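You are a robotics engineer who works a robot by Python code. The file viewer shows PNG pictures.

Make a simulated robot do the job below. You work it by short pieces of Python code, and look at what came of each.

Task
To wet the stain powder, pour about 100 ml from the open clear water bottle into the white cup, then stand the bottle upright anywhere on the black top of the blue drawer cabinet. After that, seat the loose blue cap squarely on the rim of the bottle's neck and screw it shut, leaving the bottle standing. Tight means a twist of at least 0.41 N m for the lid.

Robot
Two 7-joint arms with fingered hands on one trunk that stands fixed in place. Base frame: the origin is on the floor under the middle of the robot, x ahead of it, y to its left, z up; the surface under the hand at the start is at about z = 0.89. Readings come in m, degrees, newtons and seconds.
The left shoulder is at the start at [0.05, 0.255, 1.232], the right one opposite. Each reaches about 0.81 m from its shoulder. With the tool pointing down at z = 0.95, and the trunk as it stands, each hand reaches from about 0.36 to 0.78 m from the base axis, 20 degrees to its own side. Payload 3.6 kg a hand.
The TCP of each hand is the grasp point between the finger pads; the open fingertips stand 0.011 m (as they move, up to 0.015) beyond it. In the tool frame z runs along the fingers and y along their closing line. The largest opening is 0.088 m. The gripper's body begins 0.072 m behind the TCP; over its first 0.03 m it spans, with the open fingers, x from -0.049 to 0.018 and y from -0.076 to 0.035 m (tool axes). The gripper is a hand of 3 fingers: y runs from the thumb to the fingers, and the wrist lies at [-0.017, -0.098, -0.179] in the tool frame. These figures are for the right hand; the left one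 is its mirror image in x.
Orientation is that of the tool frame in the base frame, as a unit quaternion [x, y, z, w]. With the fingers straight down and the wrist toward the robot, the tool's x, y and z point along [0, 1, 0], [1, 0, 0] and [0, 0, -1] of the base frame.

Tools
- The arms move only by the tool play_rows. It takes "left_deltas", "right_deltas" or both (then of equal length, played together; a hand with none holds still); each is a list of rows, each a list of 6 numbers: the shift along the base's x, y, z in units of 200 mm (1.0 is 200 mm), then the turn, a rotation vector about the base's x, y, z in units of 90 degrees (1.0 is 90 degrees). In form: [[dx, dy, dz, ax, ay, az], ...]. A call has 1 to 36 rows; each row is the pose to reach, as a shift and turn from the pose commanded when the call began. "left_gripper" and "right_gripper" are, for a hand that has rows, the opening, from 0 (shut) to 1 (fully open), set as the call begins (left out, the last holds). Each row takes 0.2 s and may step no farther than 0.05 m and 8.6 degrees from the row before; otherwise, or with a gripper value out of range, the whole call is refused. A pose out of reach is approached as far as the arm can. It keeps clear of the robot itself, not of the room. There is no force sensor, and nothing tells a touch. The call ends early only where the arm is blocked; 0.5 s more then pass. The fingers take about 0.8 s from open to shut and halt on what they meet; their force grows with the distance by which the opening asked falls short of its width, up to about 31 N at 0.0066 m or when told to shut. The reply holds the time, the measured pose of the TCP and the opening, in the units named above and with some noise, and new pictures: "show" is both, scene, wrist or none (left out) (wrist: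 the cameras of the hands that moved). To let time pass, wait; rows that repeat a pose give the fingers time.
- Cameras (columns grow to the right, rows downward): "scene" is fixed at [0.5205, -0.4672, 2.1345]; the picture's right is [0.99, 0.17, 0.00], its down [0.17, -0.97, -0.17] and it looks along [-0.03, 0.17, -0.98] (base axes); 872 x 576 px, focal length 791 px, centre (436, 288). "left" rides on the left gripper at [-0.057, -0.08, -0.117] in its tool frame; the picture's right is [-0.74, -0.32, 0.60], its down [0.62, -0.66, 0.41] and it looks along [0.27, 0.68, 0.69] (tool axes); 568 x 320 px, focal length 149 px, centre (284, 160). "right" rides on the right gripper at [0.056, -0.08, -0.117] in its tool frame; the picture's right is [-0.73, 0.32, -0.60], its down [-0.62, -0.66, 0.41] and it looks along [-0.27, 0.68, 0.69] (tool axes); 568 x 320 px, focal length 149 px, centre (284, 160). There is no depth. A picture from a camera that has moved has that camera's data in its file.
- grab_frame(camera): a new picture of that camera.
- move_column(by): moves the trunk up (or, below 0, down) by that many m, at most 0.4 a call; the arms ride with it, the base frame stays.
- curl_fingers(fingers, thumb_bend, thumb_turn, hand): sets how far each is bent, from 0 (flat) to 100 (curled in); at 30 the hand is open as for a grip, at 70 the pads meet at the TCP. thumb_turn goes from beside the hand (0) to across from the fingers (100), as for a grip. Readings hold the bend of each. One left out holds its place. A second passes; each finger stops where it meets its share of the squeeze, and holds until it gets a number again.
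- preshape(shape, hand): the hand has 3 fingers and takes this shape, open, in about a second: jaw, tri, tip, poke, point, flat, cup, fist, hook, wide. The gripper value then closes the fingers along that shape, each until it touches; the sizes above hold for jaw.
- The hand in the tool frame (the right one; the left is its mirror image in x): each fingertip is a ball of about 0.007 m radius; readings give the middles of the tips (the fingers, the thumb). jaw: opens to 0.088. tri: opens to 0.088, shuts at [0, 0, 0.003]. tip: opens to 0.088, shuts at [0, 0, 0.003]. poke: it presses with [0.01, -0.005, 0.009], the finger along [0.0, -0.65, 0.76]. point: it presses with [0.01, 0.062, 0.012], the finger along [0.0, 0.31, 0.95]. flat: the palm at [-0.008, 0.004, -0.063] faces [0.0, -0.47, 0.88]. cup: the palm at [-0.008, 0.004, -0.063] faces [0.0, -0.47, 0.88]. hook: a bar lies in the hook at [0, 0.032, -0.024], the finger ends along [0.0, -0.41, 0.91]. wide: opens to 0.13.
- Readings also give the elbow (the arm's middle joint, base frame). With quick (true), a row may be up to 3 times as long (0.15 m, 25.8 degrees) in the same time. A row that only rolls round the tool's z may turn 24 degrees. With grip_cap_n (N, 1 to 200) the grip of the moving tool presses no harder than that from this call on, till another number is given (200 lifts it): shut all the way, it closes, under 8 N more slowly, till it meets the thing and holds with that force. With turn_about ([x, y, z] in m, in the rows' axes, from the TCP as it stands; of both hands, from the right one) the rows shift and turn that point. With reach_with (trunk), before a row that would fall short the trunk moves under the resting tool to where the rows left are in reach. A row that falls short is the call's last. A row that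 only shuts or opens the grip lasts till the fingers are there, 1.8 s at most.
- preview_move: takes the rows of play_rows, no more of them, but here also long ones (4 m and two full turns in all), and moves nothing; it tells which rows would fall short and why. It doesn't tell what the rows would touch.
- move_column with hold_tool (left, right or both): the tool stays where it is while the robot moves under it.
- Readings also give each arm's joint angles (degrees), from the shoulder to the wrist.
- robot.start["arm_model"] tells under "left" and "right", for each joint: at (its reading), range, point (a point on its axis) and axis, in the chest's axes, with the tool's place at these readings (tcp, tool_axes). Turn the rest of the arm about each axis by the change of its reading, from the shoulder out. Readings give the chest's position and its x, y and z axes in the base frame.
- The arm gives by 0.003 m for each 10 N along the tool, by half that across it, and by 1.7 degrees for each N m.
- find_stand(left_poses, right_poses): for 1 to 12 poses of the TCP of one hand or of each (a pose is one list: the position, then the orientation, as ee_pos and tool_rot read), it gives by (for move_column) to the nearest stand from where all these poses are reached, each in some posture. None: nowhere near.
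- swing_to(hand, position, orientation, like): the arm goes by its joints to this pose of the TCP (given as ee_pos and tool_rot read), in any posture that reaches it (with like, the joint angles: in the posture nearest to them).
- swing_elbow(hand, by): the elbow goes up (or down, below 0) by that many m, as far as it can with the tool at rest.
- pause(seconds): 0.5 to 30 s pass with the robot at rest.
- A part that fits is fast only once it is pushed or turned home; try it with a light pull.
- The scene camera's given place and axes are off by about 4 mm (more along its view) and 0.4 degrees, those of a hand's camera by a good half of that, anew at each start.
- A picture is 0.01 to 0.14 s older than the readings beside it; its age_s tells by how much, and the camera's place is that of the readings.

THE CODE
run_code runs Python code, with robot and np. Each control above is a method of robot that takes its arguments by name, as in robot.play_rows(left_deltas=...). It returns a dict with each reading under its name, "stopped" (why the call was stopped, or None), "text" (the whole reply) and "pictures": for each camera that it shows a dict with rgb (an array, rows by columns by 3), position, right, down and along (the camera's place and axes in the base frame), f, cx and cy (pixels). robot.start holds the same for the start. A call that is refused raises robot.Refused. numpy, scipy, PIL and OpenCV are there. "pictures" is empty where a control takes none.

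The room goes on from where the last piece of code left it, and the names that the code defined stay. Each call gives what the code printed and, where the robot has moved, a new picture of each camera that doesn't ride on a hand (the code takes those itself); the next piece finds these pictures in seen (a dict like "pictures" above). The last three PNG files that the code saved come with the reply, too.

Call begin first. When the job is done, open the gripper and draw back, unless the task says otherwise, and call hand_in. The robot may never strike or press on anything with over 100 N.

Request:
begin()

```text
The code runs in /workdir/runs/start0.
time: 0.0
left_ee_pos: [0.4107, -0.0495, 1.2276]
left_tool_rot: [0.707, 0.708, 0.0, -0.001]
left_grip_width: 0.088
left_shape: jaw
left_bend: [30.0, 30.0, 97.0]
left_fingertips: [[-0.0095, 0.0508, 0.0036], [0.0102, 0.0513, 0.0036], [0.0005, -0.0508, 0.0006]]
left_joint angles: [105.0, 1.0, -66.7, 101.6, 66.0, -115.4, 89.6]
left_elbow: [0.3527, 0.2351, 1.3032]
right_ee_pos: [0.3916, -0.4171, 1.2742]
right_tool_rot: [0.707, 0.708, 0.0, 0.0]
right_grip_width: 0.0877
right_shape: jaw
right_bend: [30.0, 30.0, 97.0]
right_fingertips: [[0.0097, 0.0508, 0.0031], [-0.0111, 0.0501, 0.0029], [0.0004, -0.0508, 0.0011]]
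right_joint angles: [15.9, 105.9, 22.2, 114.8, 101.4, -80.2, 30.3]
right_elbow: [0.0541, -0.5507, 1.3317]
trunk travel left (down, up): [-0.375, 0.382]
chest position: [0.0322, -0.0025, 1.2329]
chest axes: [[0.9968, 0.0001, -0.0797], [0.0, 1.0, 0.0014], [0.0797, -0.0014, 0.9968]]
at 0 s; pictures: scene
```

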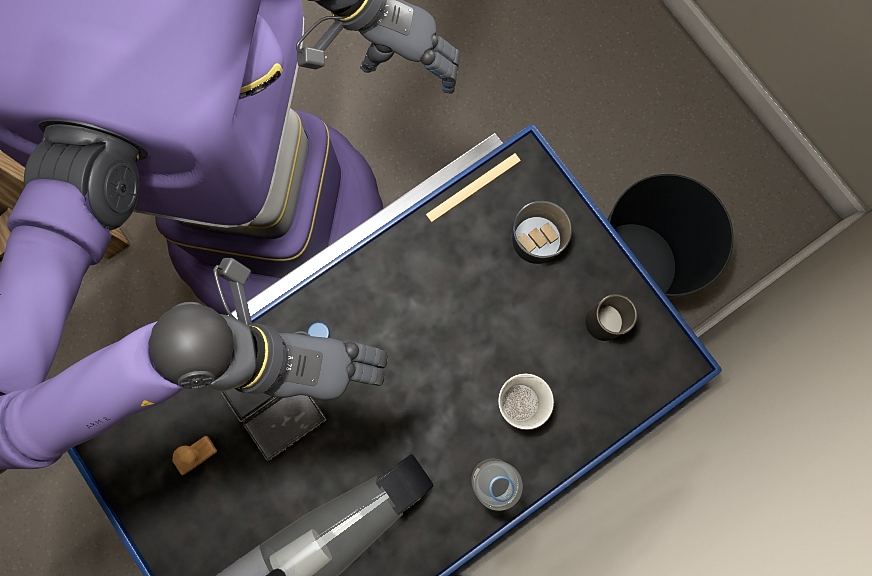

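```python
import numpy as np, json
from PIL import Image
print(robot.start.keys())
for k,v in robot.start.items():
    if k not in ('pictures','text'): print(k, v)
for c in ['left','right','scene']:
    r=robot.grab_frame(camera=c)
    p=r['pictures'][c]
    print(c,{k:v for k,v in p.items() if k!='rgb'})
    im=Image.fromarray(p['rgb'])
    im=im.resize((im.width*2,im.height*2),Image.LANCZOS)
    im.save(f'{c}.png')
```

```text
dict_keys(['stopped', 'text', 'time', 'left_ee_pos', 'left_tool_rot', 'left_grip_width', 'left_shape', 'left_bend', 'left_fingertips', 'left_joint angles', 'left_elbow', 'right_ee_pos', 'right_tool_rot', 'right_grip_width', 'right_shape', 'right_bend', 'right_fingertips', 'right_joint angles', 'right_elbow', 'trunk travel left (down, up)', 'chest position', 'chest axes', 'pictures', 'arm_model'])
stopped None
time 0.0
left_ee_pos [0.4107, -0.0495, 1.2276]
left_tool_rot [0.707, 0.708, 0.0, -0.001]
left_grip_width 0.088
left_shape jaw
left_bend [30.0, 30.0, 97.0]
left_fingertips [[-0.0095, 0.0508, 0.0036], [0.0102, 0.0513, 0.0036], [0.0005, -0.0508, 0.0006]]
left_joint angles [105.0, 1.0, -66.7, 101.6, 66.0, -115.4, 89.6]
left_elbow [0.3527, 0.2351, 1.3032]
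right_ee_pos [0.3916, -0.4171, 1.2742]
right_tool_rot [0.707, 0.708, 0.0, 0.0]
right_grip_width 0.0877
right_shape jaw
right_bend [30.0, 30.0, 97.0]
right_fingertips [[0.0097, 0.0508, 0.0031], [-0.0111, 0.0501, 0.0029], [0.0004, -0.0508, 0.0011]]
right_joint angles [15.9, 105.9, 22.2, 114.8, 101.4, -80.2, 30.3]
right_elbow [0.0541, -0.5507, 1.3317]
trunk travel left (down, up) [-0.375, 0.382]
chest position [0.0322, -0.0025, 1.2329]
chest axes [[0.9968, 0.0001, -0.0797], [0.0, 1.0, 0.0014], [0.0797, -0.0014, 0.9968]]
arm_model {'left': {'at': [105.04, 1.05, -66.7, 101.61, 66.04, -115.41, 89.56], 'range': [[-66.0, 170.0], [-23.0, 147.0], [-147.0, 147.0], [2.0, 144.0], [-164.0, 164.0], [-115.0, 115.0], [-172.0, 172.0]], 'point': [[0.0168, 0.1884, 0.0004], [0.0168, 0.2564, 0.0003], [0.1071, 0.2581, 0.0248], [0.3153, 0.2354, 0.0933], [0.3166, 0.1474, 0.1332], [0.2617, -0.0294, 0.1972], [0.2983, -0.0295, 0.1561]], 'axis': [[-0.0001, -1.0, 0.0014], [-0.262, 0.0014, 0.9651], [-0.9649, -0.0186, -0.2619], [0.2475, -0.3968, -0.8839], [0.2799, 0.9027, -0.3268], [-0.7471, -0.0089, -0.6647], [-0.6647, 0.0012, 0.7471]], 'slides': [False, False, False, False, False, False, False], 'tcp': [0.3738, -0.0464, 0.0268], 'tool_axes': [[-0.0001, 1.0, -0.0017], [0.9967, 0.0002, 0.0812], [0.0812, -0.0017, -0.9967]]}, 'right': {'at': [15.9, 105.95, 22.21, 114.82, 101.37, -80.24, 30.29], 'range': [[-66.0, 170.0], [-23.0, 147.0], [-147.0, 147.0], [2.0, 144.0], [-164.0, 164.0], [-115.0, 115.0], [-172.0, 172.0]], 'point': [[0.0168, -0.1848, 0.0009], [0.0168, -0.2528, 0.001], [0.0096, -0.3428, 0.0259], [0.016, -0.5497, 0.1015], [0.0927, -0.5279, 0.1563], [0.2392, -0.4303, 0.242], [0.2758, -0.4303, 0.2009]], 'axis': [[-0.0001, -1.0, 0.0014], [-0.961, -0.0003, -0.2764], [-0.076, -0.9611, 0.2654], [-0.6093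, 0.2555, 0.7506], [0.7483, 0.4984, 0.4378], [0.3773, -0.8626, 0.3371], [0.6646, -0.0013, -0.7472]], 'slides': [False, False, False, False, False, False, False], 'tcp': [0.3512, -0.4138, 0.0715], 'tool_axes': [[-0.0005, 1.0, -0.0022], [0.9967, 0.0006, 0.0811], [0.0811, -0.0021, -0.9967]]}}
left {'position': array([ 0.3305, -0.1079,  1.3436]), 'right': array([-0.3191, -0.7333, -0.6005]), 'down': array([-0.6648,  0.6247, -0.4097]), 'along': array([ 0.6755,  0.2685, -0.6868]), 'f': 148.7, 'cx': 284.0, 'cy': 160.0, 'age_s': 0.024}
right {'position': array([ 0.3124, -0.3609,  1.3907]), 'right': array([ 0.3187, -0.7358,  0.5975]), 'down': array([-0.6654, -0.6227, -0.4118]), 'along': array([ 0.675 , -0.2663, -0.688 ]), 'f': 148.7, 'cx': 284.0, 'cy': 160.0, 'age_s': 0.021}
scene {'position': array([ 0.5205, -0.4672,  2.1345]), 'right': array([0.9852, 0.1715, 0.    ]), 'down': array([ 0.1689, -0.9702, -0.1739]), 'along': array([-0.0298,  0.1713, -0.9848]), 'f': 791.3, 'cx': 436.0, 'cy': 288.0, 'age_s': 0.013}
at 0 s; pictures: left.png, right.png, scene.png
```

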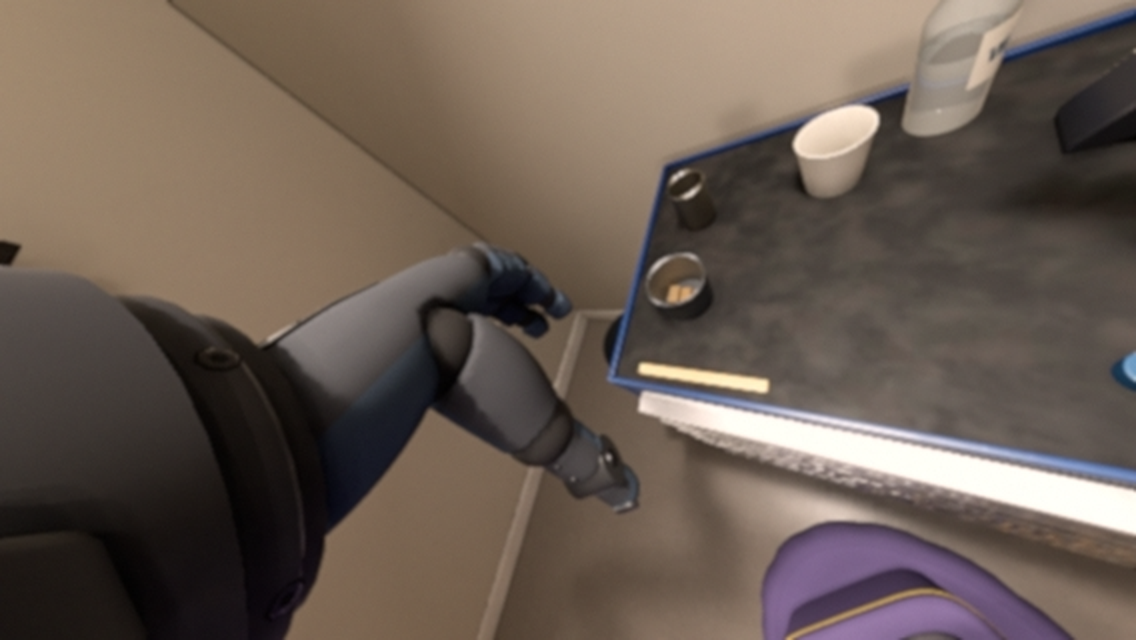

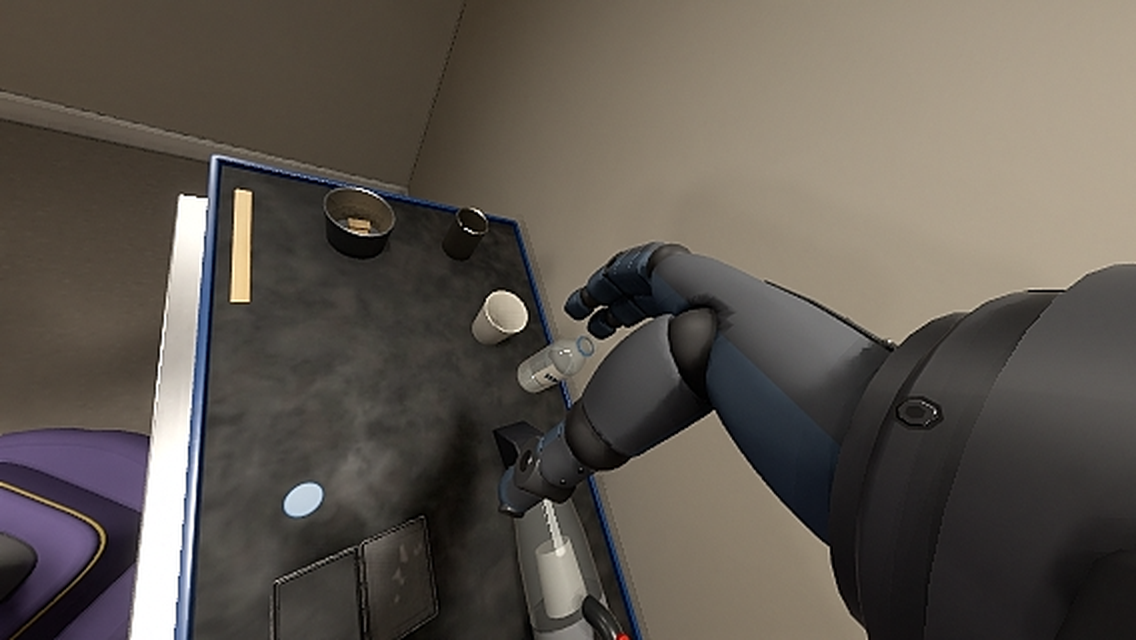

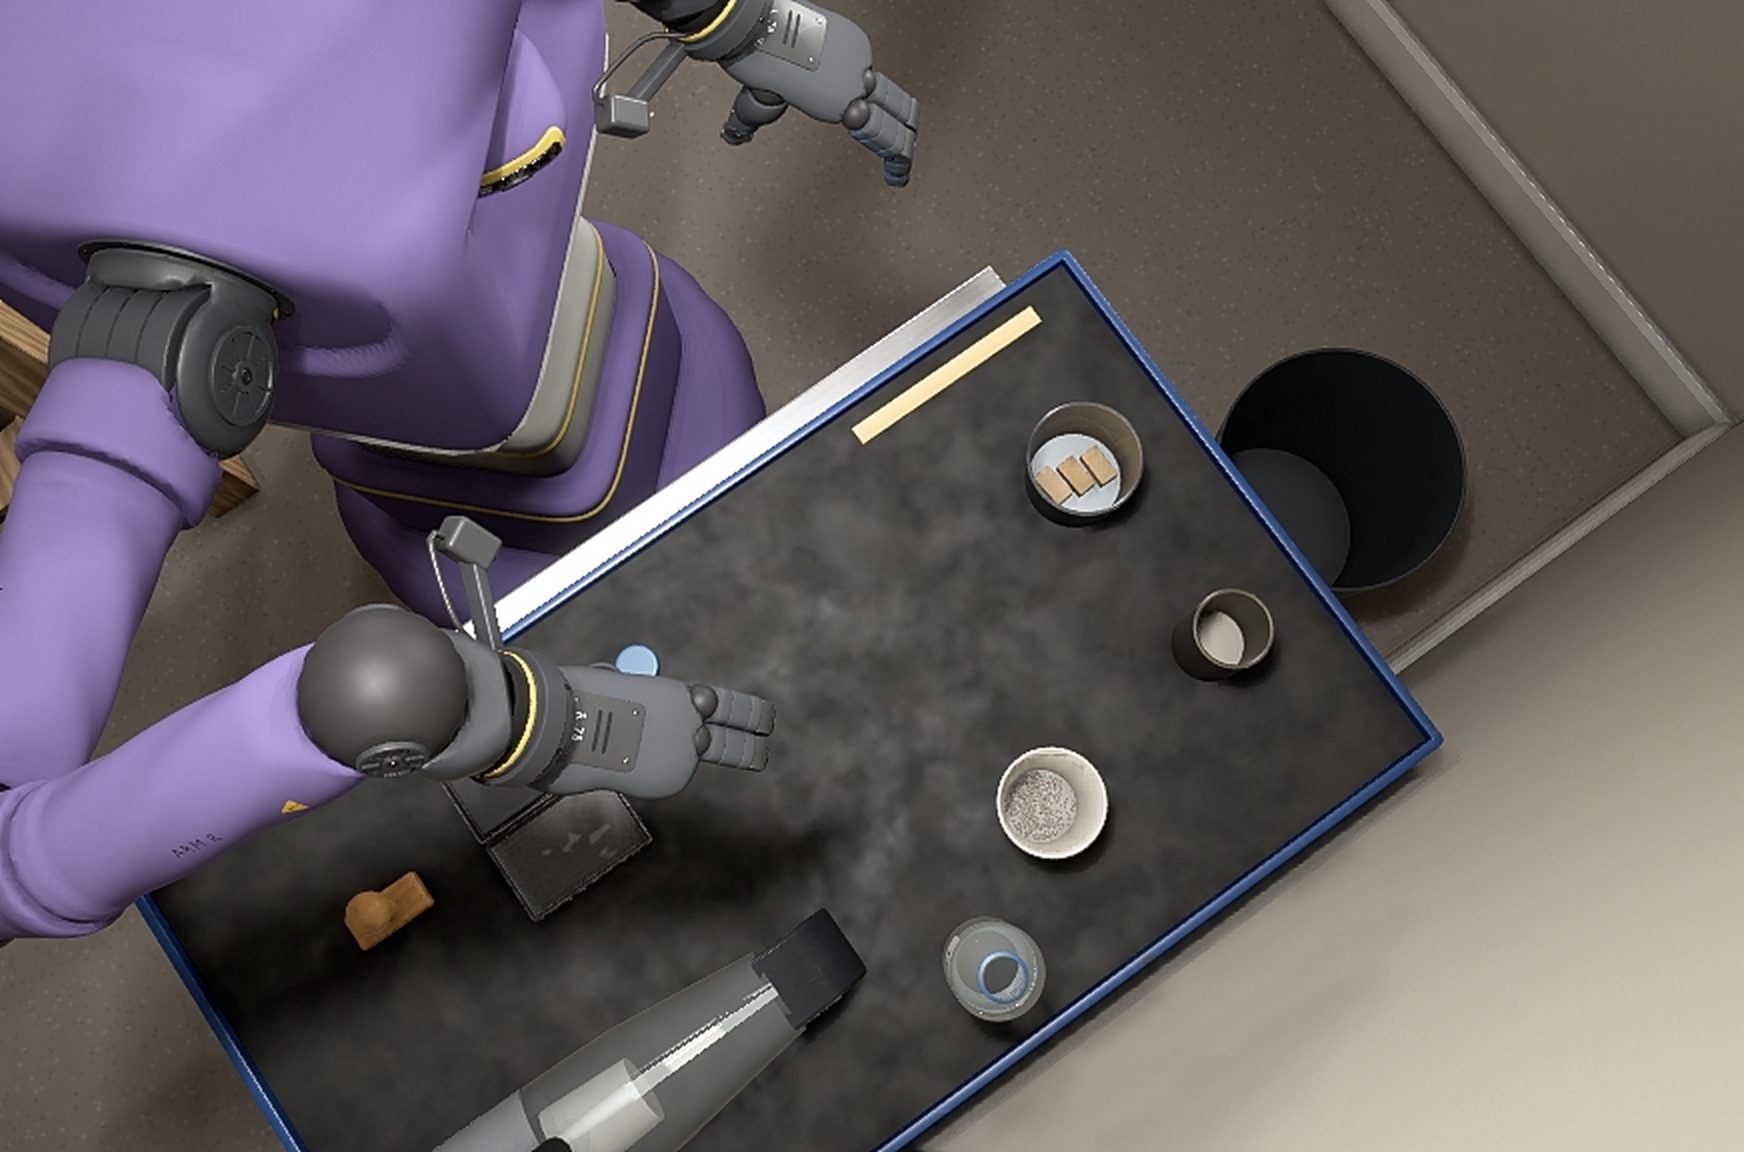

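```python
from scipy.spatial.transform import Rotation as R
import cv2
np.set_printoptions(precision=4, suppress=True)
def ray(p,u,v):
    d=np.array(p['along'])+np.array(p['right'])*(u-p['cx'])/p['f']+np.array(p['down'])*(v-p['cy'])/p['f']
    return np.array(p['position']), d/np.linalg.norm(d)
def atz(p,u,v,z):
    o,d=ray(p,u,v); return o+d*(z-o[2])/d[2]
def proj(p,X):
    X=np.array(X)-np.array(p['position'])
    z=X@np.array(p['along'])
    return np.stack([p['cx']+p['f']*(X@np.array(p['right']))/z, p['cy']+p['f']*(X@np.array(p['down']))/z],-1)
def tri(rays):
    A=np.zeros((3,3));b=np.zeros(3)
    for o,d in rays:
        M=np.eye(3)-np.outer(d,d);A+=M;b+=M@o
    X=np.linalg.solve(A,b)
    return X,[float(np.linalg.norm(np.cross(X-o,d))) for o,d in rays]
def grab(c): return robot.grab_frame(camera=c)['pictures'][c]
def crop(p,box,s,name):
    im=Image.fromarray(p['rgb']).crop(box); im=im.resize((im.width*s,im.height*s),Image.BICUBIC); im.save(name)
S0=grab('scene');L0=grab('left');R0=grab('right')
for n,uv in dict(c1=(533,126),c2=(721,371),c3=(441,575),c4=(68,450),c5=(148,575),cap=(318,330),stick1=(428,218),stick2=(518,157),vac=(412,455),vac2=(434,485)).items():
    print(n,atz(S0,*uv,0.89))
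print('bottle mouth',tri([ray(S0,501.5,489),ray(R0,293,173)]))
print('cup mouth',tri([ray(S0,526,401),ray(R0,253.5,156),ray(L0,418,66)]))
print('cap',tri([ray(S0,318.5,330),ray(R0,152,250)]))
print('corner',tri([ray(S0,533,126),ray(R0,107.5,79),ray(L0,305,190)]))
print('corner2',tri([ray(S0,721,371),ray(R0,260,110),ray(L0,333,82)]))
crop(S0,(450,350,580,530),6,'a.png')
crop(R0,(220,130,320,210),10,'b.png')
crop(L0,(380,0,540,110),7,'c.png')
```

```text
c1 [0.5944 0.0454 0.89  ]
c2 [ 0.9458 -0.3043  0.89  ]
c3 [ 0.5653 -0.6804  0.89  ]
c4 [-0.0325 -0.5978  0.89  ]
c5 [ 0.132  -0.7558  0.89  ]
cap [ 0.3105 -0.3492  0.89  ]
stick1 [ 0.4503 -0.1393  0.89  ]
stick2 [ 0.5782 -0.012   0.89  ]
vac [ 0.4912 -0.5143  0.89  ]
vac2 [ 0.5323 -0.5527  0.89  ]
bottle mouth (array([ 0.6178, -0.5331,  1.0619]), [0.0027408837346764334, 0.0027408837346763588])
cup mouth (array([ 0.6419, -0.41  ,  0.9715]), [0.003233398460782303, 0.0026213861373615283, 0.00089823312983724])
cap (array([ 0.3109, -0.3538,  0.9001]), [0.004284027189386193, 0.004284027189386232])
corner (array([0.5954, 0.0467, 0.8868]), [0.0007297564147315909, 0.000990773519111522, 0.0009625052947255026])
corner2 (array([ 0.9422, -0.3094,  0.9037]), [0.0034854776773101787, 0.007598286724765893, 0.0052026380890768465])
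at 0 s; pictures: a.png, b.png, c.png
```

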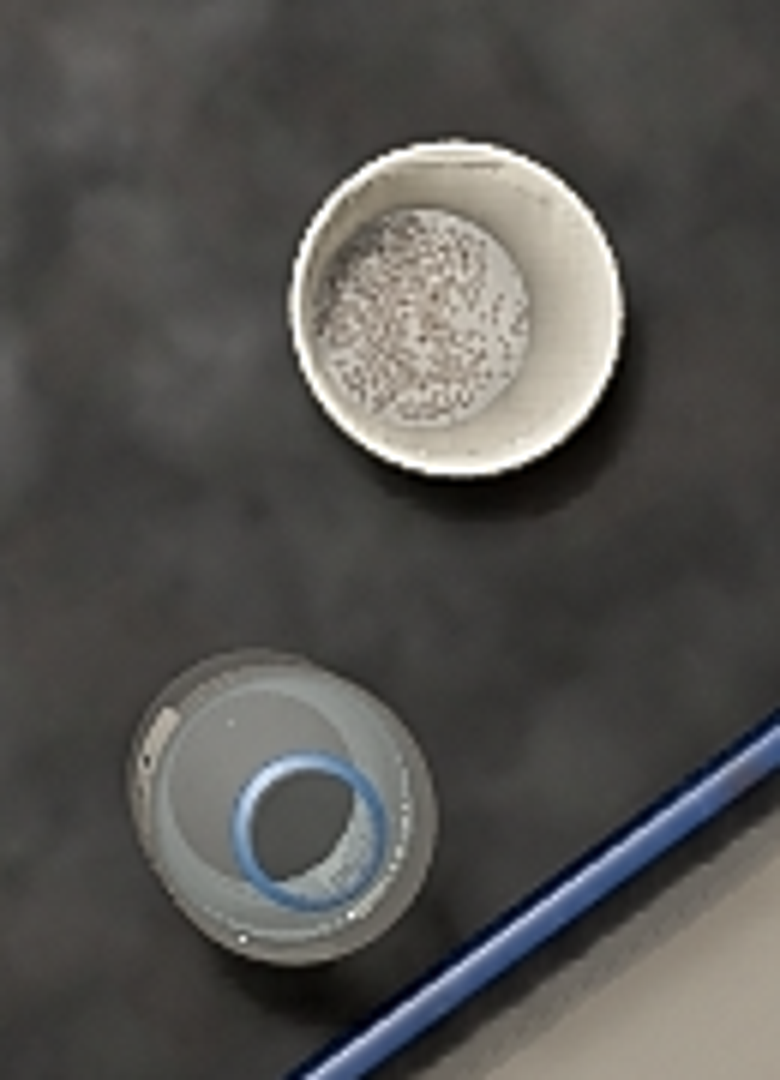

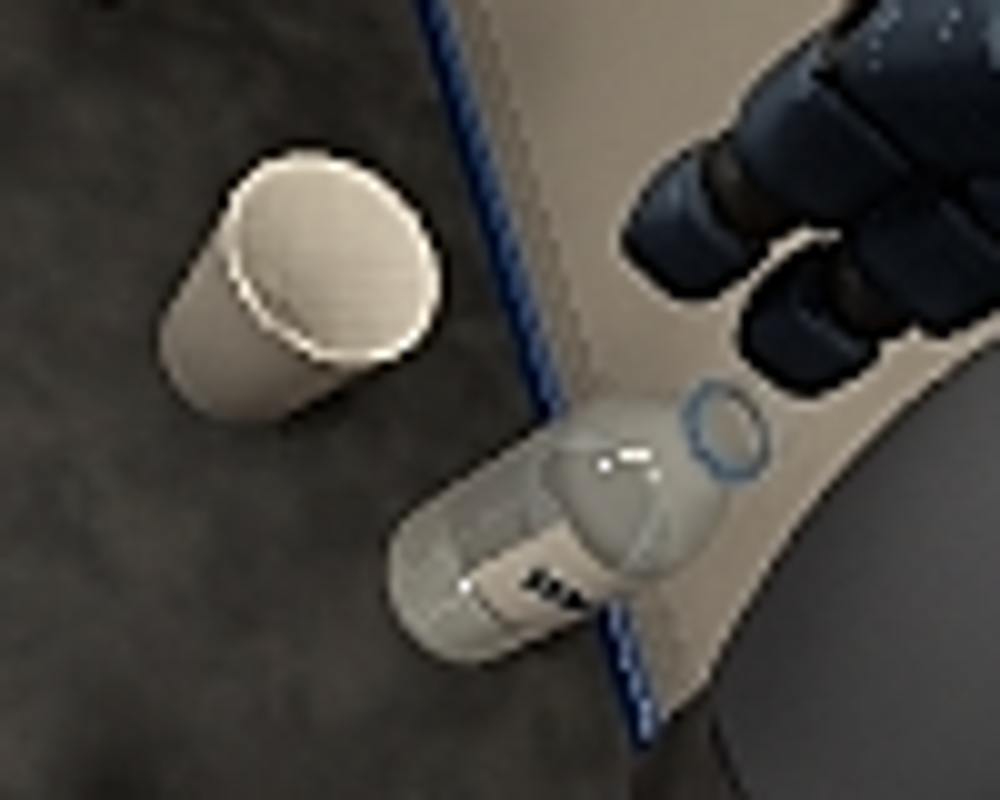

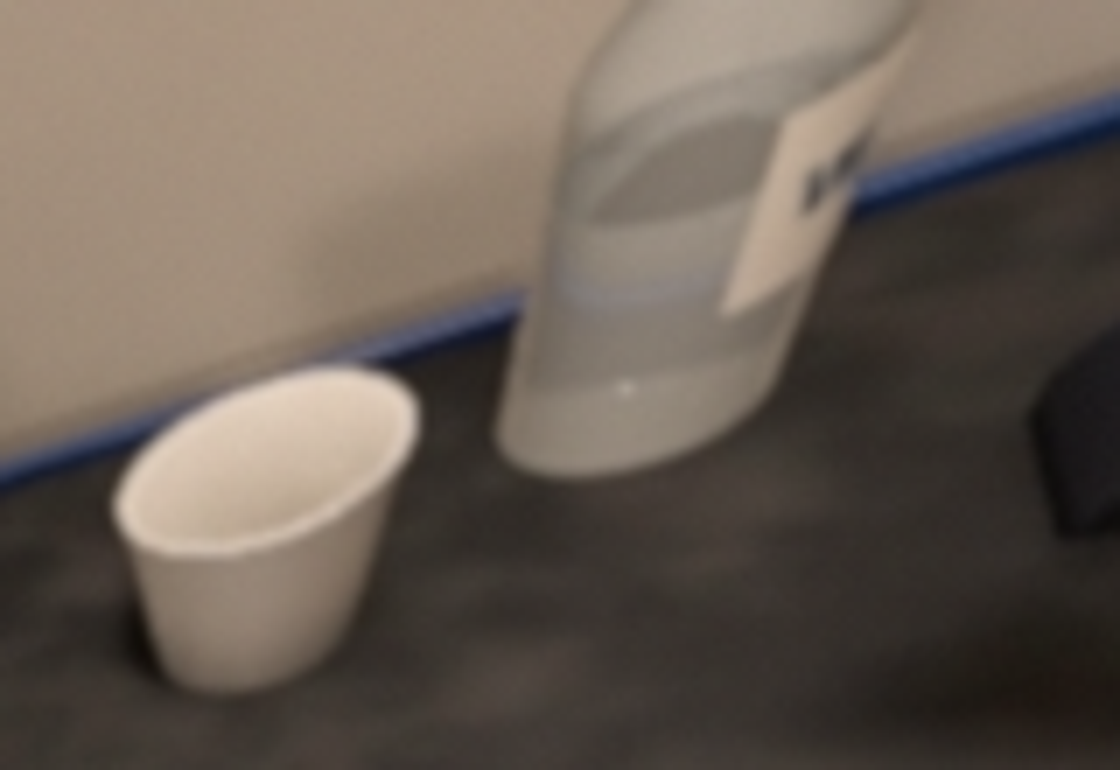

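```python
from scipy.spatial.transform import Slerp
ST=dict(robot.start)
CMD={h:(np.array(ST[h+'_ee_pos']),R.from_quat(ST[h+'_tool_rot'])) for h in('left','right')}
def upd(r):
    global ST
    for k,v in r.items():
        if k not in('pictures',): ST[k]=v
    return r
def meas(h): return np.array(ST[h+'_ee_pos']),R.from_quat(ST[h+'_tool_rot'])
def sync(h): CMD[h]=meas(h)
def rows_to(h,poses):
    p0,r0=CMD[h]
    return [list(map(float,np.r_[(p-p0)/0.2,(r*r0.inv()).as_rotvec(degrees=True)/90])) for p,r in poses]
def interp(a,b,step=0.03,astep=6,n=None,smooth=True):
    (p0,r0),(p1,r1)=a,b
    rv=(r1*r0.inv()).as_rotvec()
    k=1.5 if smooth else 1
    if n is None: n=int(max(1,np.ceil(k*np.linalg.norm(p1-p0)/step),np.ceil(k*np.degrees(np.linalg.norm(rv))/astep)))
    out=[]
    for i in range(1,n+1):
        t=i/n
        if smooth: t=t*t*(3-2*t)
        out.append((p0+(p1-p0)*t,R.from_rotvec(rv*t)*r0))
    return out
def status(h):
    p,r=meas(h);pc,rc=CMD[h]
    print(f"t={ST['time']} {h} pos",p,'err mm',np.round((p-pc)*1000,1),'rot err',np.round((r*rc.inv()).as_rotvec(degrees=True),2),'w',ST[h+'_grip_width'],'q',ST[h+'_joint angles'],'elbow',ST[h+'_elbow'],'stopped',ST['stopped'])
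def play(h,poses,grip=None,quiet=False,**kw):
    r=None
    for i in range(0,len(poses),36):
        ch=poses[i:i+36]
        a={h+'_deltas':rows_to(h,ch)}
        if grip is not None and i==0: a[h+'_gripper']=grip
        r=upd(robot.play_rows(**a,**kw))
        CMD[h]=ch[-1]
        if r['stopped']:
            print('STOPPED',r['stopped']); print(r['text']); sync(h); break
    if not quiet: status(h)
    return r
def goto(h,p=None,r=None,step=0.04,astep=8,grip=None,n=None,**kw):
    p=CMD[h][0] if p is None else np.array(p,float); r=CMD[h][1] if r is None else r
    return play(h,interp(CMD[h],(p,r),step,astep,n),grip,**kw)
def prev(h,poses):
    r=robot.preview_move(**{h+'_deltas':rows_to(h,poses)}); print(r['text']); return r
def side(h,head,pitch=0):
    # side grasp; heading of tool z (deg), pitch down (deg)
    a=np.radians(head);b=np.radians(pitch)
    z=np.array([np.cos(a)*np.cos(b),np.sin(a)*np.cos(b),-np.sin(b)])
    y=np.array([np.sin(a),-np.cos(a),0])*(1 if h=='right' else -1)
    return R.from_matrix(np.c_[np.cross(y,z),y,z])
def down(head):
    a=np.radians(head); y=np.array([np.cos(a),np.sin(a),0]); z=np.array([0,0,-1.])
    return R.from_matrix(np.c_[np.cross(y,z),y,z])
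prev('right',interp(CMD['right'],(np.array([0.52,-0.42,1.10]),side('right',-5,15)),0.04,8))
```

```text
every row is in reach
right fingertips at the last pose, as now bent (base frame): [[0.52, -0.47, 1.109], [0.515, -0.47, 1.09], [0.524, -0.368, 1.1]]
at 0 s; pictures: scene
```

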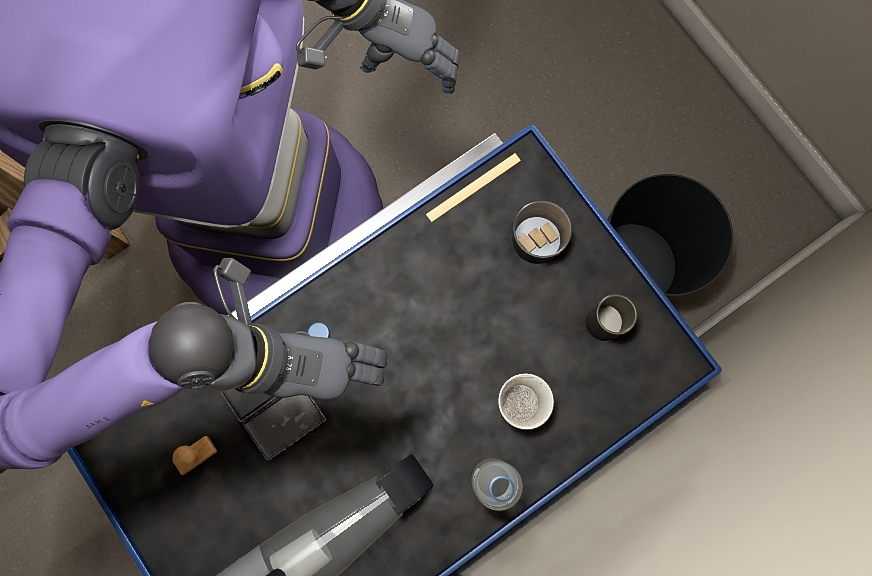

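```python
goto('right',[0.52,-0.42,1.10],side('right',-5,15))
R1=grab('right'); crop(R1,(0,0,568,320),2,'a.png')
```

```text
t=5.7 right pos [ 0.5193 -0.4201  1.1014] err mm [-0.7 -0.1  1.4] rot err [-0.08  0.05  0.02] w 0.0877 q [15.2, 25.0, -3.8, 127.6, -30.6, -81.7, 124.7] elbow [0.1329, -0.3849, 0.959] stopped None
at 6 s; pictures: scene, a.png
```

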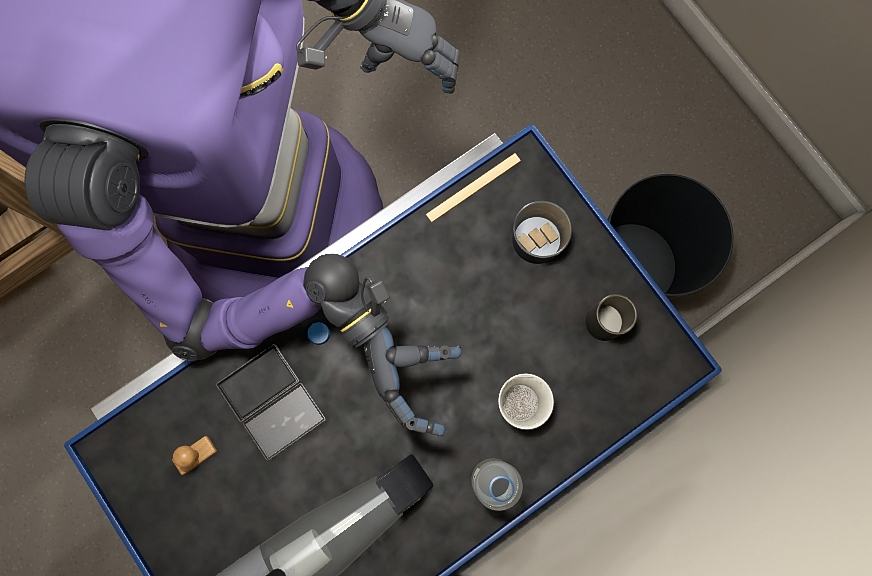

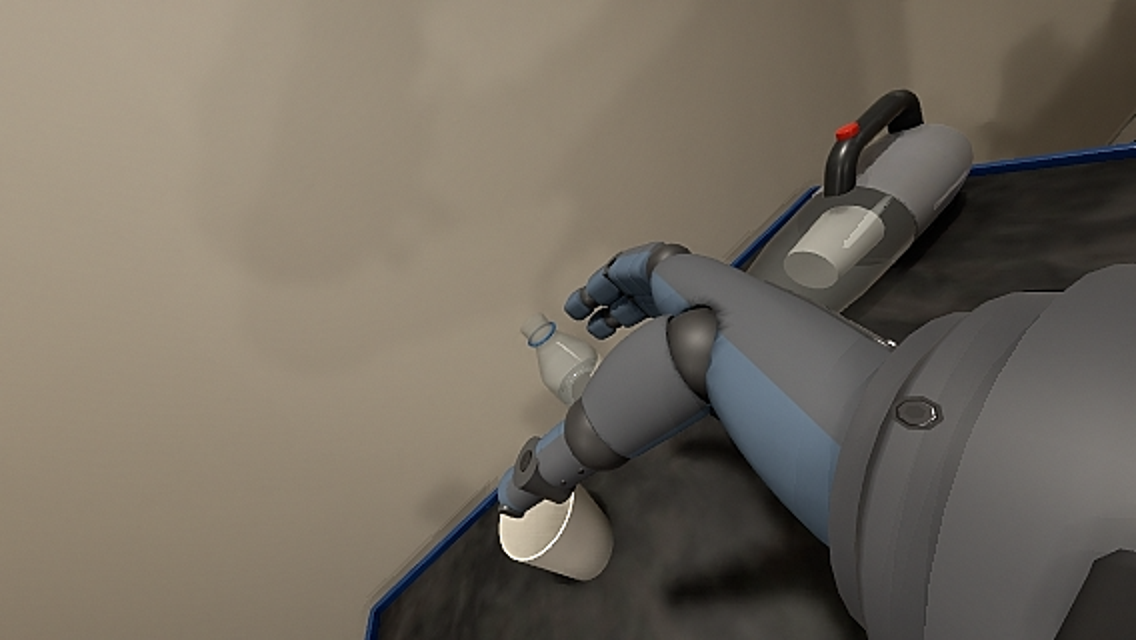

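```python
AM=robot.start['arm_model']
def fk(h,q,chest=None):
    m=AM[h]; Rm=np.eye(3); t=np.zeros(3); pts=[]
    for i in range(7):
        p=np.array(m['point'][i]);a=np.array(m['axis'][i]);a=a/np.linalg.norm(a)
        pts.append(Rm@p+t)
        Ri=R.from_rotvec(a*np.radians(q[i]-m['at'][i])).as_matrix()
        t=t+Rm@(p-Ri@p); Rm=Rm@Ri
    tcp=Rm@np.array(m['tcp'])+t; T=Rm@np.array(m['tool_axes']).T
    cp,ca=chest if chest else (np.array(ST['chest position']),np.array(ST['chest axes']).T)
    return cp+ca@tcp,R.from_matrix(ca@T),np.array(pts)@ca.T+cp
p,r,pts=fk('right',ST['right_joint angles']); print(p,(r*meas('right')[1].inv()).as_rotvec(degrees=True));print(pts)
r=upd(robot.move_column(by=0.12,hold_tool='right'));print(r['text'])
```

```text
[ 0.5167 -0.4166  1.1033] [ 0.1161 -0.0692  0.0717]
[[ 0.0503 -0.1852  1.2318]
 [ 0.0503 -0.2532  1.2318]
 [ 0.0661 -0.2929  1.1485]
 [ 0.1317 -0.3835  0.9586]
 [ 0.2157 -0.364   1.0025]
 [ 0.3484 -0.3041  1.1334]
 [ 0.3879 -0.3407  1.122 ]]
time: 8.2
left_ee_pos: [0.4118, -0.0506, 1.3473]
left_tool_rot: [0.707, 0.708, 0.0, -0.001]
left_grip_width: 0.088
left_shape: jaw
left_bend: [30.0, 30.0, 97.0]
left_fingertips: [[-0.0095, 0.0508, 0.0036], [0.0102, 0.0513, 0.0036], [0.0005, -0.0508, 0.0006]]
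left_joint angles: [99.5, 0.4, -65.2, 98.2, 61.8, -115.5, 84.7]
left_elbow: [0.337, 0.2278, 1.409]
right_ee_pos: [0.5187, -0.4204, 1.1006]
right_tool_rot: [0.793, -0.034, 0.608, 0.027]
right_grip_width: 0.0877
right_shape: jaw
right_bend: [30.0, 30.0, 97.0]
right_fingertips: [[0.0097, 0.0508, 0.0031], [-0.0111, 0.0501, 0.0029], [0.0004, -0.0508, 0.0011]]
right_joint angles: [4.5, 21.6, -7.4, 110.4, -42.9, -64.8, 142.8]
right_elbow: [0.0741, -0.3665, 1.0642]
trunk travel left (down, up): [-0.495, 0.262]
chest position: [0.0126, -0.0008, 1.3523]
chest axes: [[0.9996, 0.0, -0.0274], [0.0, 1.0, 0.0009], [0.0274, -0.0009, 0.9996]]
at 8 s; pictures: scene
```

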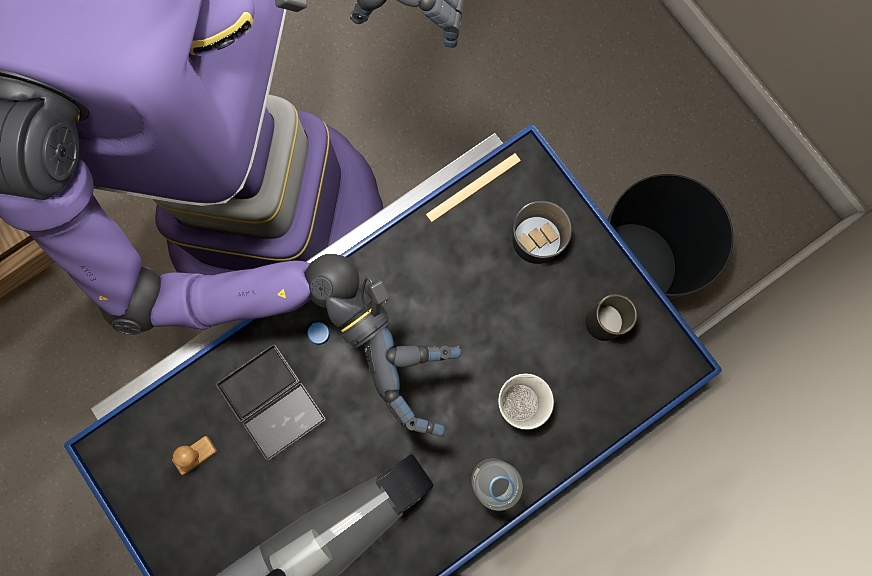

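```python
def gridcrop(p,box,s,name=None,step=10,pts=None,gain=1.0):
    a=np.clip(p['rgb'].astype(float)*gain,0,255).astype(np.uint8)
    x0,y0,x1,y1=box
    im=cv2.resize(a[y0:y1,x0:x1],None,fx=s,fy=s,interpolation=cv2.INTER_CUBIC)
    for x in range(-(-x0//step)*step,x1,step):
        X=int((x-x0)*s); cv2.line(im,(X,0),(X,6),(255,255,0),1); cv2.putText(im,str(x),(X-10,18),0,0.35,(255,255,0),1)
    for y in range(-(-y0//step)*step,y1,step):
        Y=int((y-y0)*s); cv2.line(im,(0,Y),(6,Y),(255,255,0),1); cv2.putText(im,str(y),(8,Y+4),0,0.35,(255,255,0),1)
    if pts is not None:
        for P,c in pts:
            for u,v in np.atleast_2d(P):
                cv2.circle(im,(int(round((u-x0)*s)),int(round((v-y0)*s))),1,c,-1)
    if name: Image.fromarray(im).save(name)
    return im
def hcat(ims,name):
    H=max(i.shape[0] for i in ims)
    Image.fromarray(np.hstack([np.pad(i,((0,H-i.shape[0]),(0,4),(0,0))) for i in ims])).save(name)
hcat([gridcrop(S0,(365,440,445,525),5,gain=2),gridcrop(L0,(508,15,568,100),5,gain=2),gridcrop(R0,(230,195,290,280),5,gain=2)],'a.png')
```

```text
at 8 s; pictures: a.png
```

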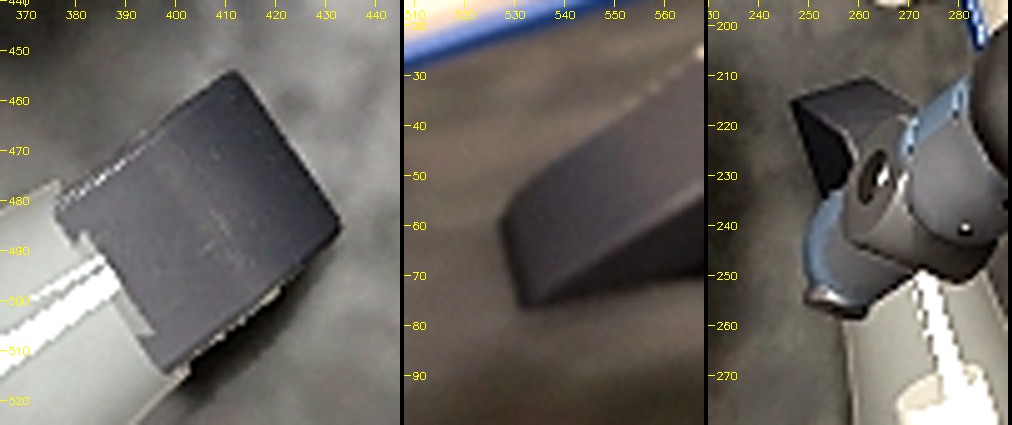

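```python
print(tri([ray(S0,412,454.5),ray(L0,532,77),ray(R0,247,215.5)]))
print(tri([ray(S0,433,485),ray(L0,528,59),ray(R0,262,210.5)]))
goto('right',[0.51,-0.45,1.04],side('right',-30,5))
R2=grab('right')
goto('right',[0.51,-0.45,0.99],side('right',-30,5))
R3=grab('right'); crop(R3,(0,0,568,320),2,'a.png')
```

```text
(array([ 0.4904, -0.5168,  0.8875]), [0.003204685136841502, 0.001671233143088672, 0.0046503711491792075])
(array([ 0.5305, -0.5568,  0.8877]), [0.0036323769235724994, 0.00353098068384004, 0.00630326368847743])
t=9.9 right pos [ 0.5092 -0.4497  1.0412] err mm [-0.8  0.3  1.2] rot err [0.11 0.09 0.06] w 0.0877 q [11.4, 8.7, -6.9, 84.3, -75.1, -73.3, 172.5] elbow [0.1106, -0.2996, 1.0528] stopped None
t=10.7 right pos [ 0.5088 -0.4496  1.0306] err mm [-1.2  0.4 40.6] rot err [ 0.21  0.15 -0.05] w 0.0877 q [11.3, -1.7, 5.7, 82.6, -86.9, -62.0, 172.3] elbow [0.116, -0.2473, 1.0509] stopped None
at 11 s; pictures: scene, a.png
```

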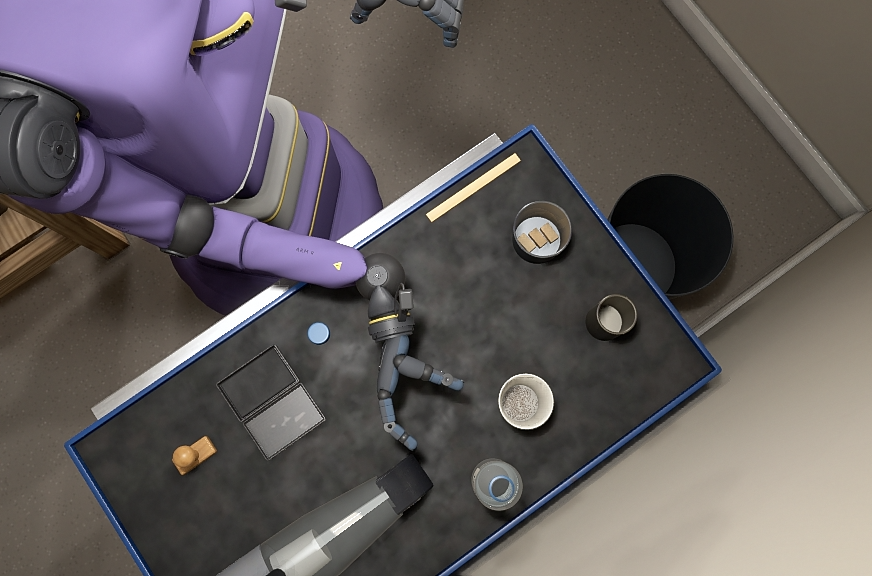

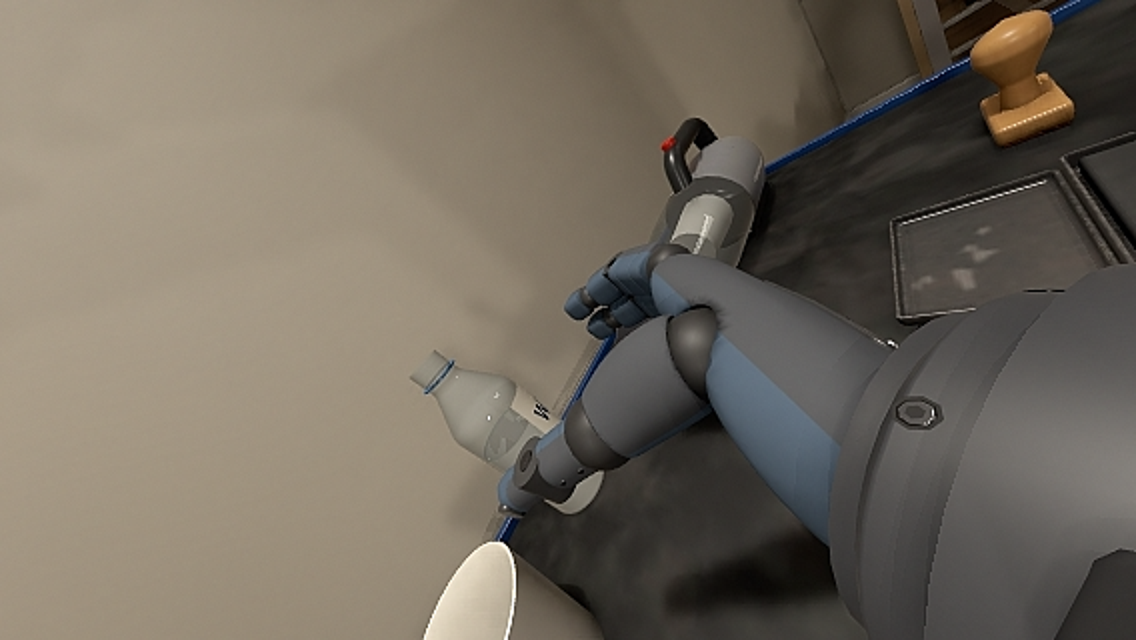

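```python
print(ST['text'][:600])
from scipy.optimize import least_squares
def ik(h,p,r,q0,chest=None,w=0.0005,elbow_z=None):
    rg=np.array(AM[h]['range']);q0=np.clip(np.array(q0,float),rg[:,0]+.01,rg[:,1]-.01)
    def f(q):
        pp,rr,pts=fk(h,q,chest)
        e=[(pp-p)*1000,(rr*r.inv()).as_rotvec(degrees=True)*3,(q-q0)*w*10]
        if elbow_z is not None: e.append([(pts[3][2]-elbow_z)*10])
        return np.concatenate(e)
    s=least_squares(f,q0,bounds=(rg[:,0],rg[:,1]))
    return s.x,np.linalg.norm(s.fun[:6]),fk(h,s.x,chest)[2]
B0=np.array([0.618,-0.533,0.0]); CUP=np.array([0.642,-0.41,0.97])
for head in(-15,0,10):
  for pitch in (0,15):
    for q0 in ([11,20,0,82,-87,-62,150],[11,20,0,82,93,62,-30]):
        q,e,pts=ik('right',np.array([0.625,-0.535,0.975]),side('right',head,pitch),q0)
        print(head,pitch,np.round(q),round(e,1),pts[3])
```

```text
time: 10.7
left_ee_pos: [0.4102, -0.0506, 1.3469]
left_tool_rot: [0.707, 0.708, 0.0, -0.001]
left_grip_width: 0.088
left_shape: jaw
left_bend: [30.0, 30.0, 97.0]
left_fingertips: [[-0.0095, 0.0508, 0.0036], [0.0102, 0.0513, 0.0036], [0.0005, -0.0508, 0.0006]]
left_joint angles: [99.6, 0.4, -65.1, 98.1, 61.8, -115.5, 84.7]
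left_elbow: [0.3371, 0.23, 1.41]
right_ee_pos: [0.5088, -0.4496, 1.0306]
right_tool_rot: [0.713, -0.192, 0.651, 0.174]
right_grip_width: 0.0877
right_shape: jaw
right_bend: [30.0, 30.0, 97.0]
right_fingertips: [[0.0097, 0.0508, 0.0031], [-0.0111, 0.0501, 0.0029], [0.0004, -0.
-15 0 [ 30.   5.  27.  53. -90. -25. 172.] 44.0 [ 0.2028 -0.2915  1.0941]
-15 0 [ 45.  15. -10.  11.  75.  47.  48.] 7.5 [ 0.2591 -0.327   1.1522]
-15 15 [ 34.   7.  21.  44. -90. -31. 172.] 7.4 [ 0.2183 -0.3031  1.1073]
-15 15 [ 35.  14.   1.  39. 101.  40.   3.] 0.0 [ 0.2189 -0.3321  1.1155]
0 0 [ 28.   7.  31.  53. -90.  -7. 172.] 36.6 [ 0.1905 -0.307   1.089 ]
0 0 [ 40.  21. -26.  17.  74.  40.  63.] 0.0 [ 0.2355 -0.356   1.1396]
0 15 [ 30.  11.  23.  48. -90. -13. 172.] 1.4 [ 0.1968 -0.3238  1.0969]
0 15 [ 28.  20.   0.  47. 105.  23.  -1.] 0.0 [ 0.1863 -0.3609  1.1033]
10 0 [ 44.  17.  54.  12. -40.  36.  97.] 0.3 [ 0.2382 -0.3652  1.147 ]
10 0 [ 42.  24. -38.  12.  63.  38.  83.] 0.3 [ 0.2377 -0.3667  1.1473]
10 15 [ 30.  12.  31.  46. -72.   3. 146.] 0.0 [ 0.1971 -0.3313  1.0993]
10 15 [27. 25. -3. 46. 99. 13. 10.] 0.0 [ 0.1768 -0.3849  1.109 ]
at 11 s; pictures: none, as the robot has not moved
```

```python
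sync('right')
def warp(p,C,ex,ey,xr,yr,s=4000,gain=1.0,tick=0.01,lab=True,gamma=1.0):
    # plane through C, ex to the right, ey up ; s px per m
    xs=np.arange(xr[0],xr[1],1/s); ys=np.arange(yr[1],yr[0],-1/s)
    X=np.array(C)[None,None]+xs[None,:,None]*np.array(ex)+ys[:,None,None]*np.array(ey)
    uv=proj(p,X).astype(np.float32)-0.5
    im=cv2.remap(p['rgb'],uv[...,0],uv[...,1],cv2.INTER_CUBIC)
    im=np.clip(255*(im/255.*gain)**gamma,0,255).astype(np.uint8)
    if lab:
        for x in np.arange(np.ceil(xr[0]/tick)*tick,xr[1],tick):
            U=int((x-xr[0])*s); cv2.line(im,(U,0),(U,8),(255,255,0),1); cv2.putText(im,str(int(round(x*1000))),(U-10,20),0,0.35,(255,255,0),1)
        for y in np.arange(np.ceil(yr[0]/tick)*tick,yr[1],tick):
            V=int((yr[1]-y)*s); cv2.line(im,(0,V),(8,V),(255,255,0),1); cv2.putText(im,str(int(round(y*1000))),(10,V+4),0,0.35,(255,255,0),1)
    return im
def vwarp(p,C,xr,yr,**kw):
    d=np.array(C)-p['position']; d[2]=0; d/=np.linalg.norm(d)
    return warp(p,C,[d[1],-d[0],0],[0,0,1],xr,yr,**kw)
print(tri([ray(S0,501.6,488.6),ray(R0,292.7,173),ray(R1,271.3,167),ray(R3,220,188.5)]))
print(R3['position'],R2['position'],L0['position'])
Bc=np.array([0.618,-0.535,0.0])
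hcat([vwarp(p,Bc,(-0.055,0.055),(0.86,1.10),s=3500) for p in (R3,R2,L0)],'a.png')
```

```text
(array([ 0.6174, -0.5336,  1.0586]), [0.003857850200145758, 0.002364262712086357, 0.00328691156893088, 0.00046862531176835085])
[ 0.4547 -0.3246  1.0984] [ 0.4537 -0.3252  1.1073] [ 0.3305 -0.1079  1.3436]
at 11 s; pictures: a.png
```

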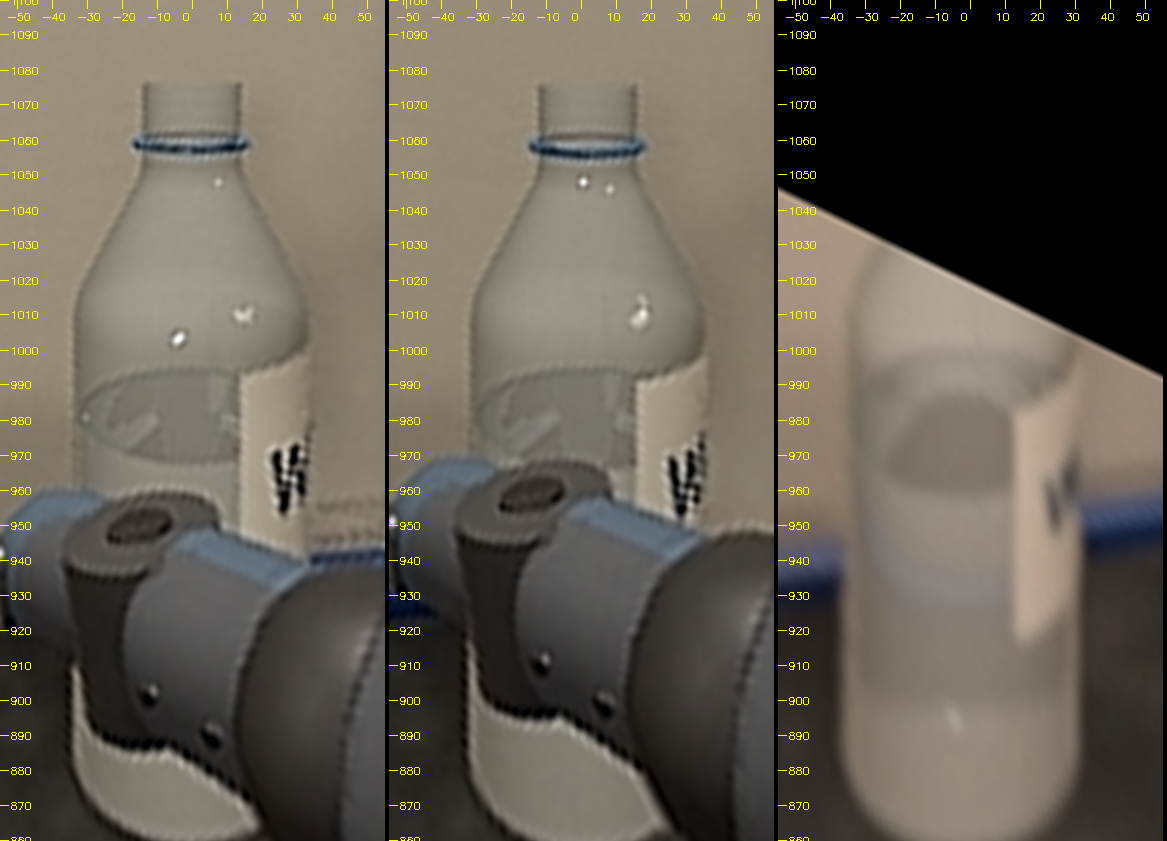

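```python
def play(h,poses,grip=None,quiet=False,**kw):
    r=None
    for i in range(0,len(poses),36):
        ch=poses[i:i+36]
        a={h+'_deltas':rows_to(h,ch)}
        if grip is not None and i==0: a[h+'_gripper']=grip
        r=upd(robot.play_rows(**a,**kw))
        CMD[h]=ch[-1]
        p,rr=meas(h)
        short=np.linalg.norm(p-CMD[h][0])>0.008 or (rr*CMD[h][1].inv()).magnitude()>np.radians(4)
        if r['stopped'] or short:
            print('STOPPED/SHORT',r['stopped'],[l for l in r['text'].split('\n') if not l.startswith(('left_','right_','chest','trunk','time'))]); status(h); sync(h); r['short']=True; return r
    if not quiet: status(h)
    return r
print([l for l in ST['text'].split('\n') if not l.startswith(('left_','right_','chest','trunk','time'))])
goto('right',[0.48,-0.44,1.12],side('right',-10,15))
goto('right',[0.45,-0.42,1.25],side('right',0,20))
def chest_at(c):
    t=c/0.12; pit=4.57+(1.57-4.57)*t
    return (np.array([0.0322,-0.002,1.2329])*(1-t)+t*np.array([0.0126,-0.001,1.3523]), R.from_euler('y',pit,degrees=True).as_matrix())
for c in (0.04,0.08,0.12):
    ch=chest_at(c); q=[25,20,0,60,100,40,0]
    q,e,pts=ik('right',np.array([0.625,-0.535,0.96]),side('right',-10,15),q,ch); print(c,'grasp',np.round(q),round(e,1),pts[3])
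    hh=np.radians(45); ax=np.array([-np.sin(hh),np.cos(hh),0])
    for tilt in (0,45,88):
        q,e,pts=ik('right',np.array([0.555,-0.495,1.0]),R.from_rotvec(ax*np.radians(tilt))*side('right',-5,15),q,ch); print('   ',tilt,np.round(q),round(e,1),pts[3],pts[5])
```

```text
['right hand out of reach, approached as far as the arm can: row 1 (row 1: joint 7 at its end (1 is at the shoulder); short by 0.015 m and 0.0 degrees)', "right joints allow a turn about the tool's z of: [0.0, -240.0]"]
t=12.2 right pos [ 0.4789 -0.4377  1.1201] err mm [-1.1  2.3  0.1] rot err [-0.22 -0.05  0.29] w 0.0877 q [-0.5, 14.0, 1.4, 118.6, -45.5, -64.4, 134.3] elbow [0.0514, -0.3315, 1.0496] stopped None
t=13.7 right pos [ 0.4494 -0.4207  1.2499] err mm [-0.6 -0.7 -0.1] rot err [ 0.07 -0.05 -0.09] w 0.0877 q [9.1, 23.8, 6.1, 140.8, -19.1, -88.7, 109.3] elbow [0.0973, -0.3849, 1.0756] stopped None
0.04 grasp [ 26.  20.   0.  67. 127.  42. -24.] 0.0 [ 0.1828 -0.3603  1.0131]
    0 [  9.  24.   1.  97. 141.  51. -36.] 0.0 [ 0.1    -0.3824  0.9923] [ 0.387  -0.3821  1.0301]
    45 [ 16.  31. -11.  97. 139.  68. -72.] 0.0 [ 0.1272 -0.409   1.0134] [ 0.4102 -0.3589  1.0489]
    88 [  23.   33.  -23.   91.  132.   77. -105.] 0.0 [ 0.1575 -0.4164  1.0302] [ 0.4349 -0.3342  1.04  ]
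0.08 grasp [ 28.  17.   2.  55. 114.  36. -12.] 0.0 [ 0.1928 -0.3458  1.0573]
    0 [  9.  21.   1.  89. 134.  46. -30.] 0.0 [ 0.0979 -0.3677  1.0272] [ 0.387  -0.3821  1.0301]
    45 [ 14.  26. -10.  89. 132.  62. -67.] 0.0 [ 0.1222 -0.3883  1.0429] [ 0.4102 -0.3589  1.0489]
    88 [  21.   28.  -21.   82.  125.   72. -100.] 0.0 [ 0.1518 -0.3923  1.0563] [ 0.4349 -0.3342  1.04  ]
0.12 grasp [34. 17. -3. 36. 98. 35. 10.] 0.0 [ 0.2154 -0.3427  1.1167]
    0 [ 10.  22.  -4.  80. 127.  43. -18.] 0.0 [ 0.1006 -0.369   1.0702] [ 0.387  -0.3821  1.0301]
    45 [ 15.  25. -13.  80. 128.  59. -59.] 0.0 [ 0.1234 -0.381   1.0822] [ 0.4102 -0.3589  1.0489]
    88 [ 22.  25. -23.  73. 121.  69. -92.] 0.0 [ 0.1538 -0.3781  1.0934] [ 0.4349 -0.3342  1.04  ]
at 14 s; pictures: scene
```

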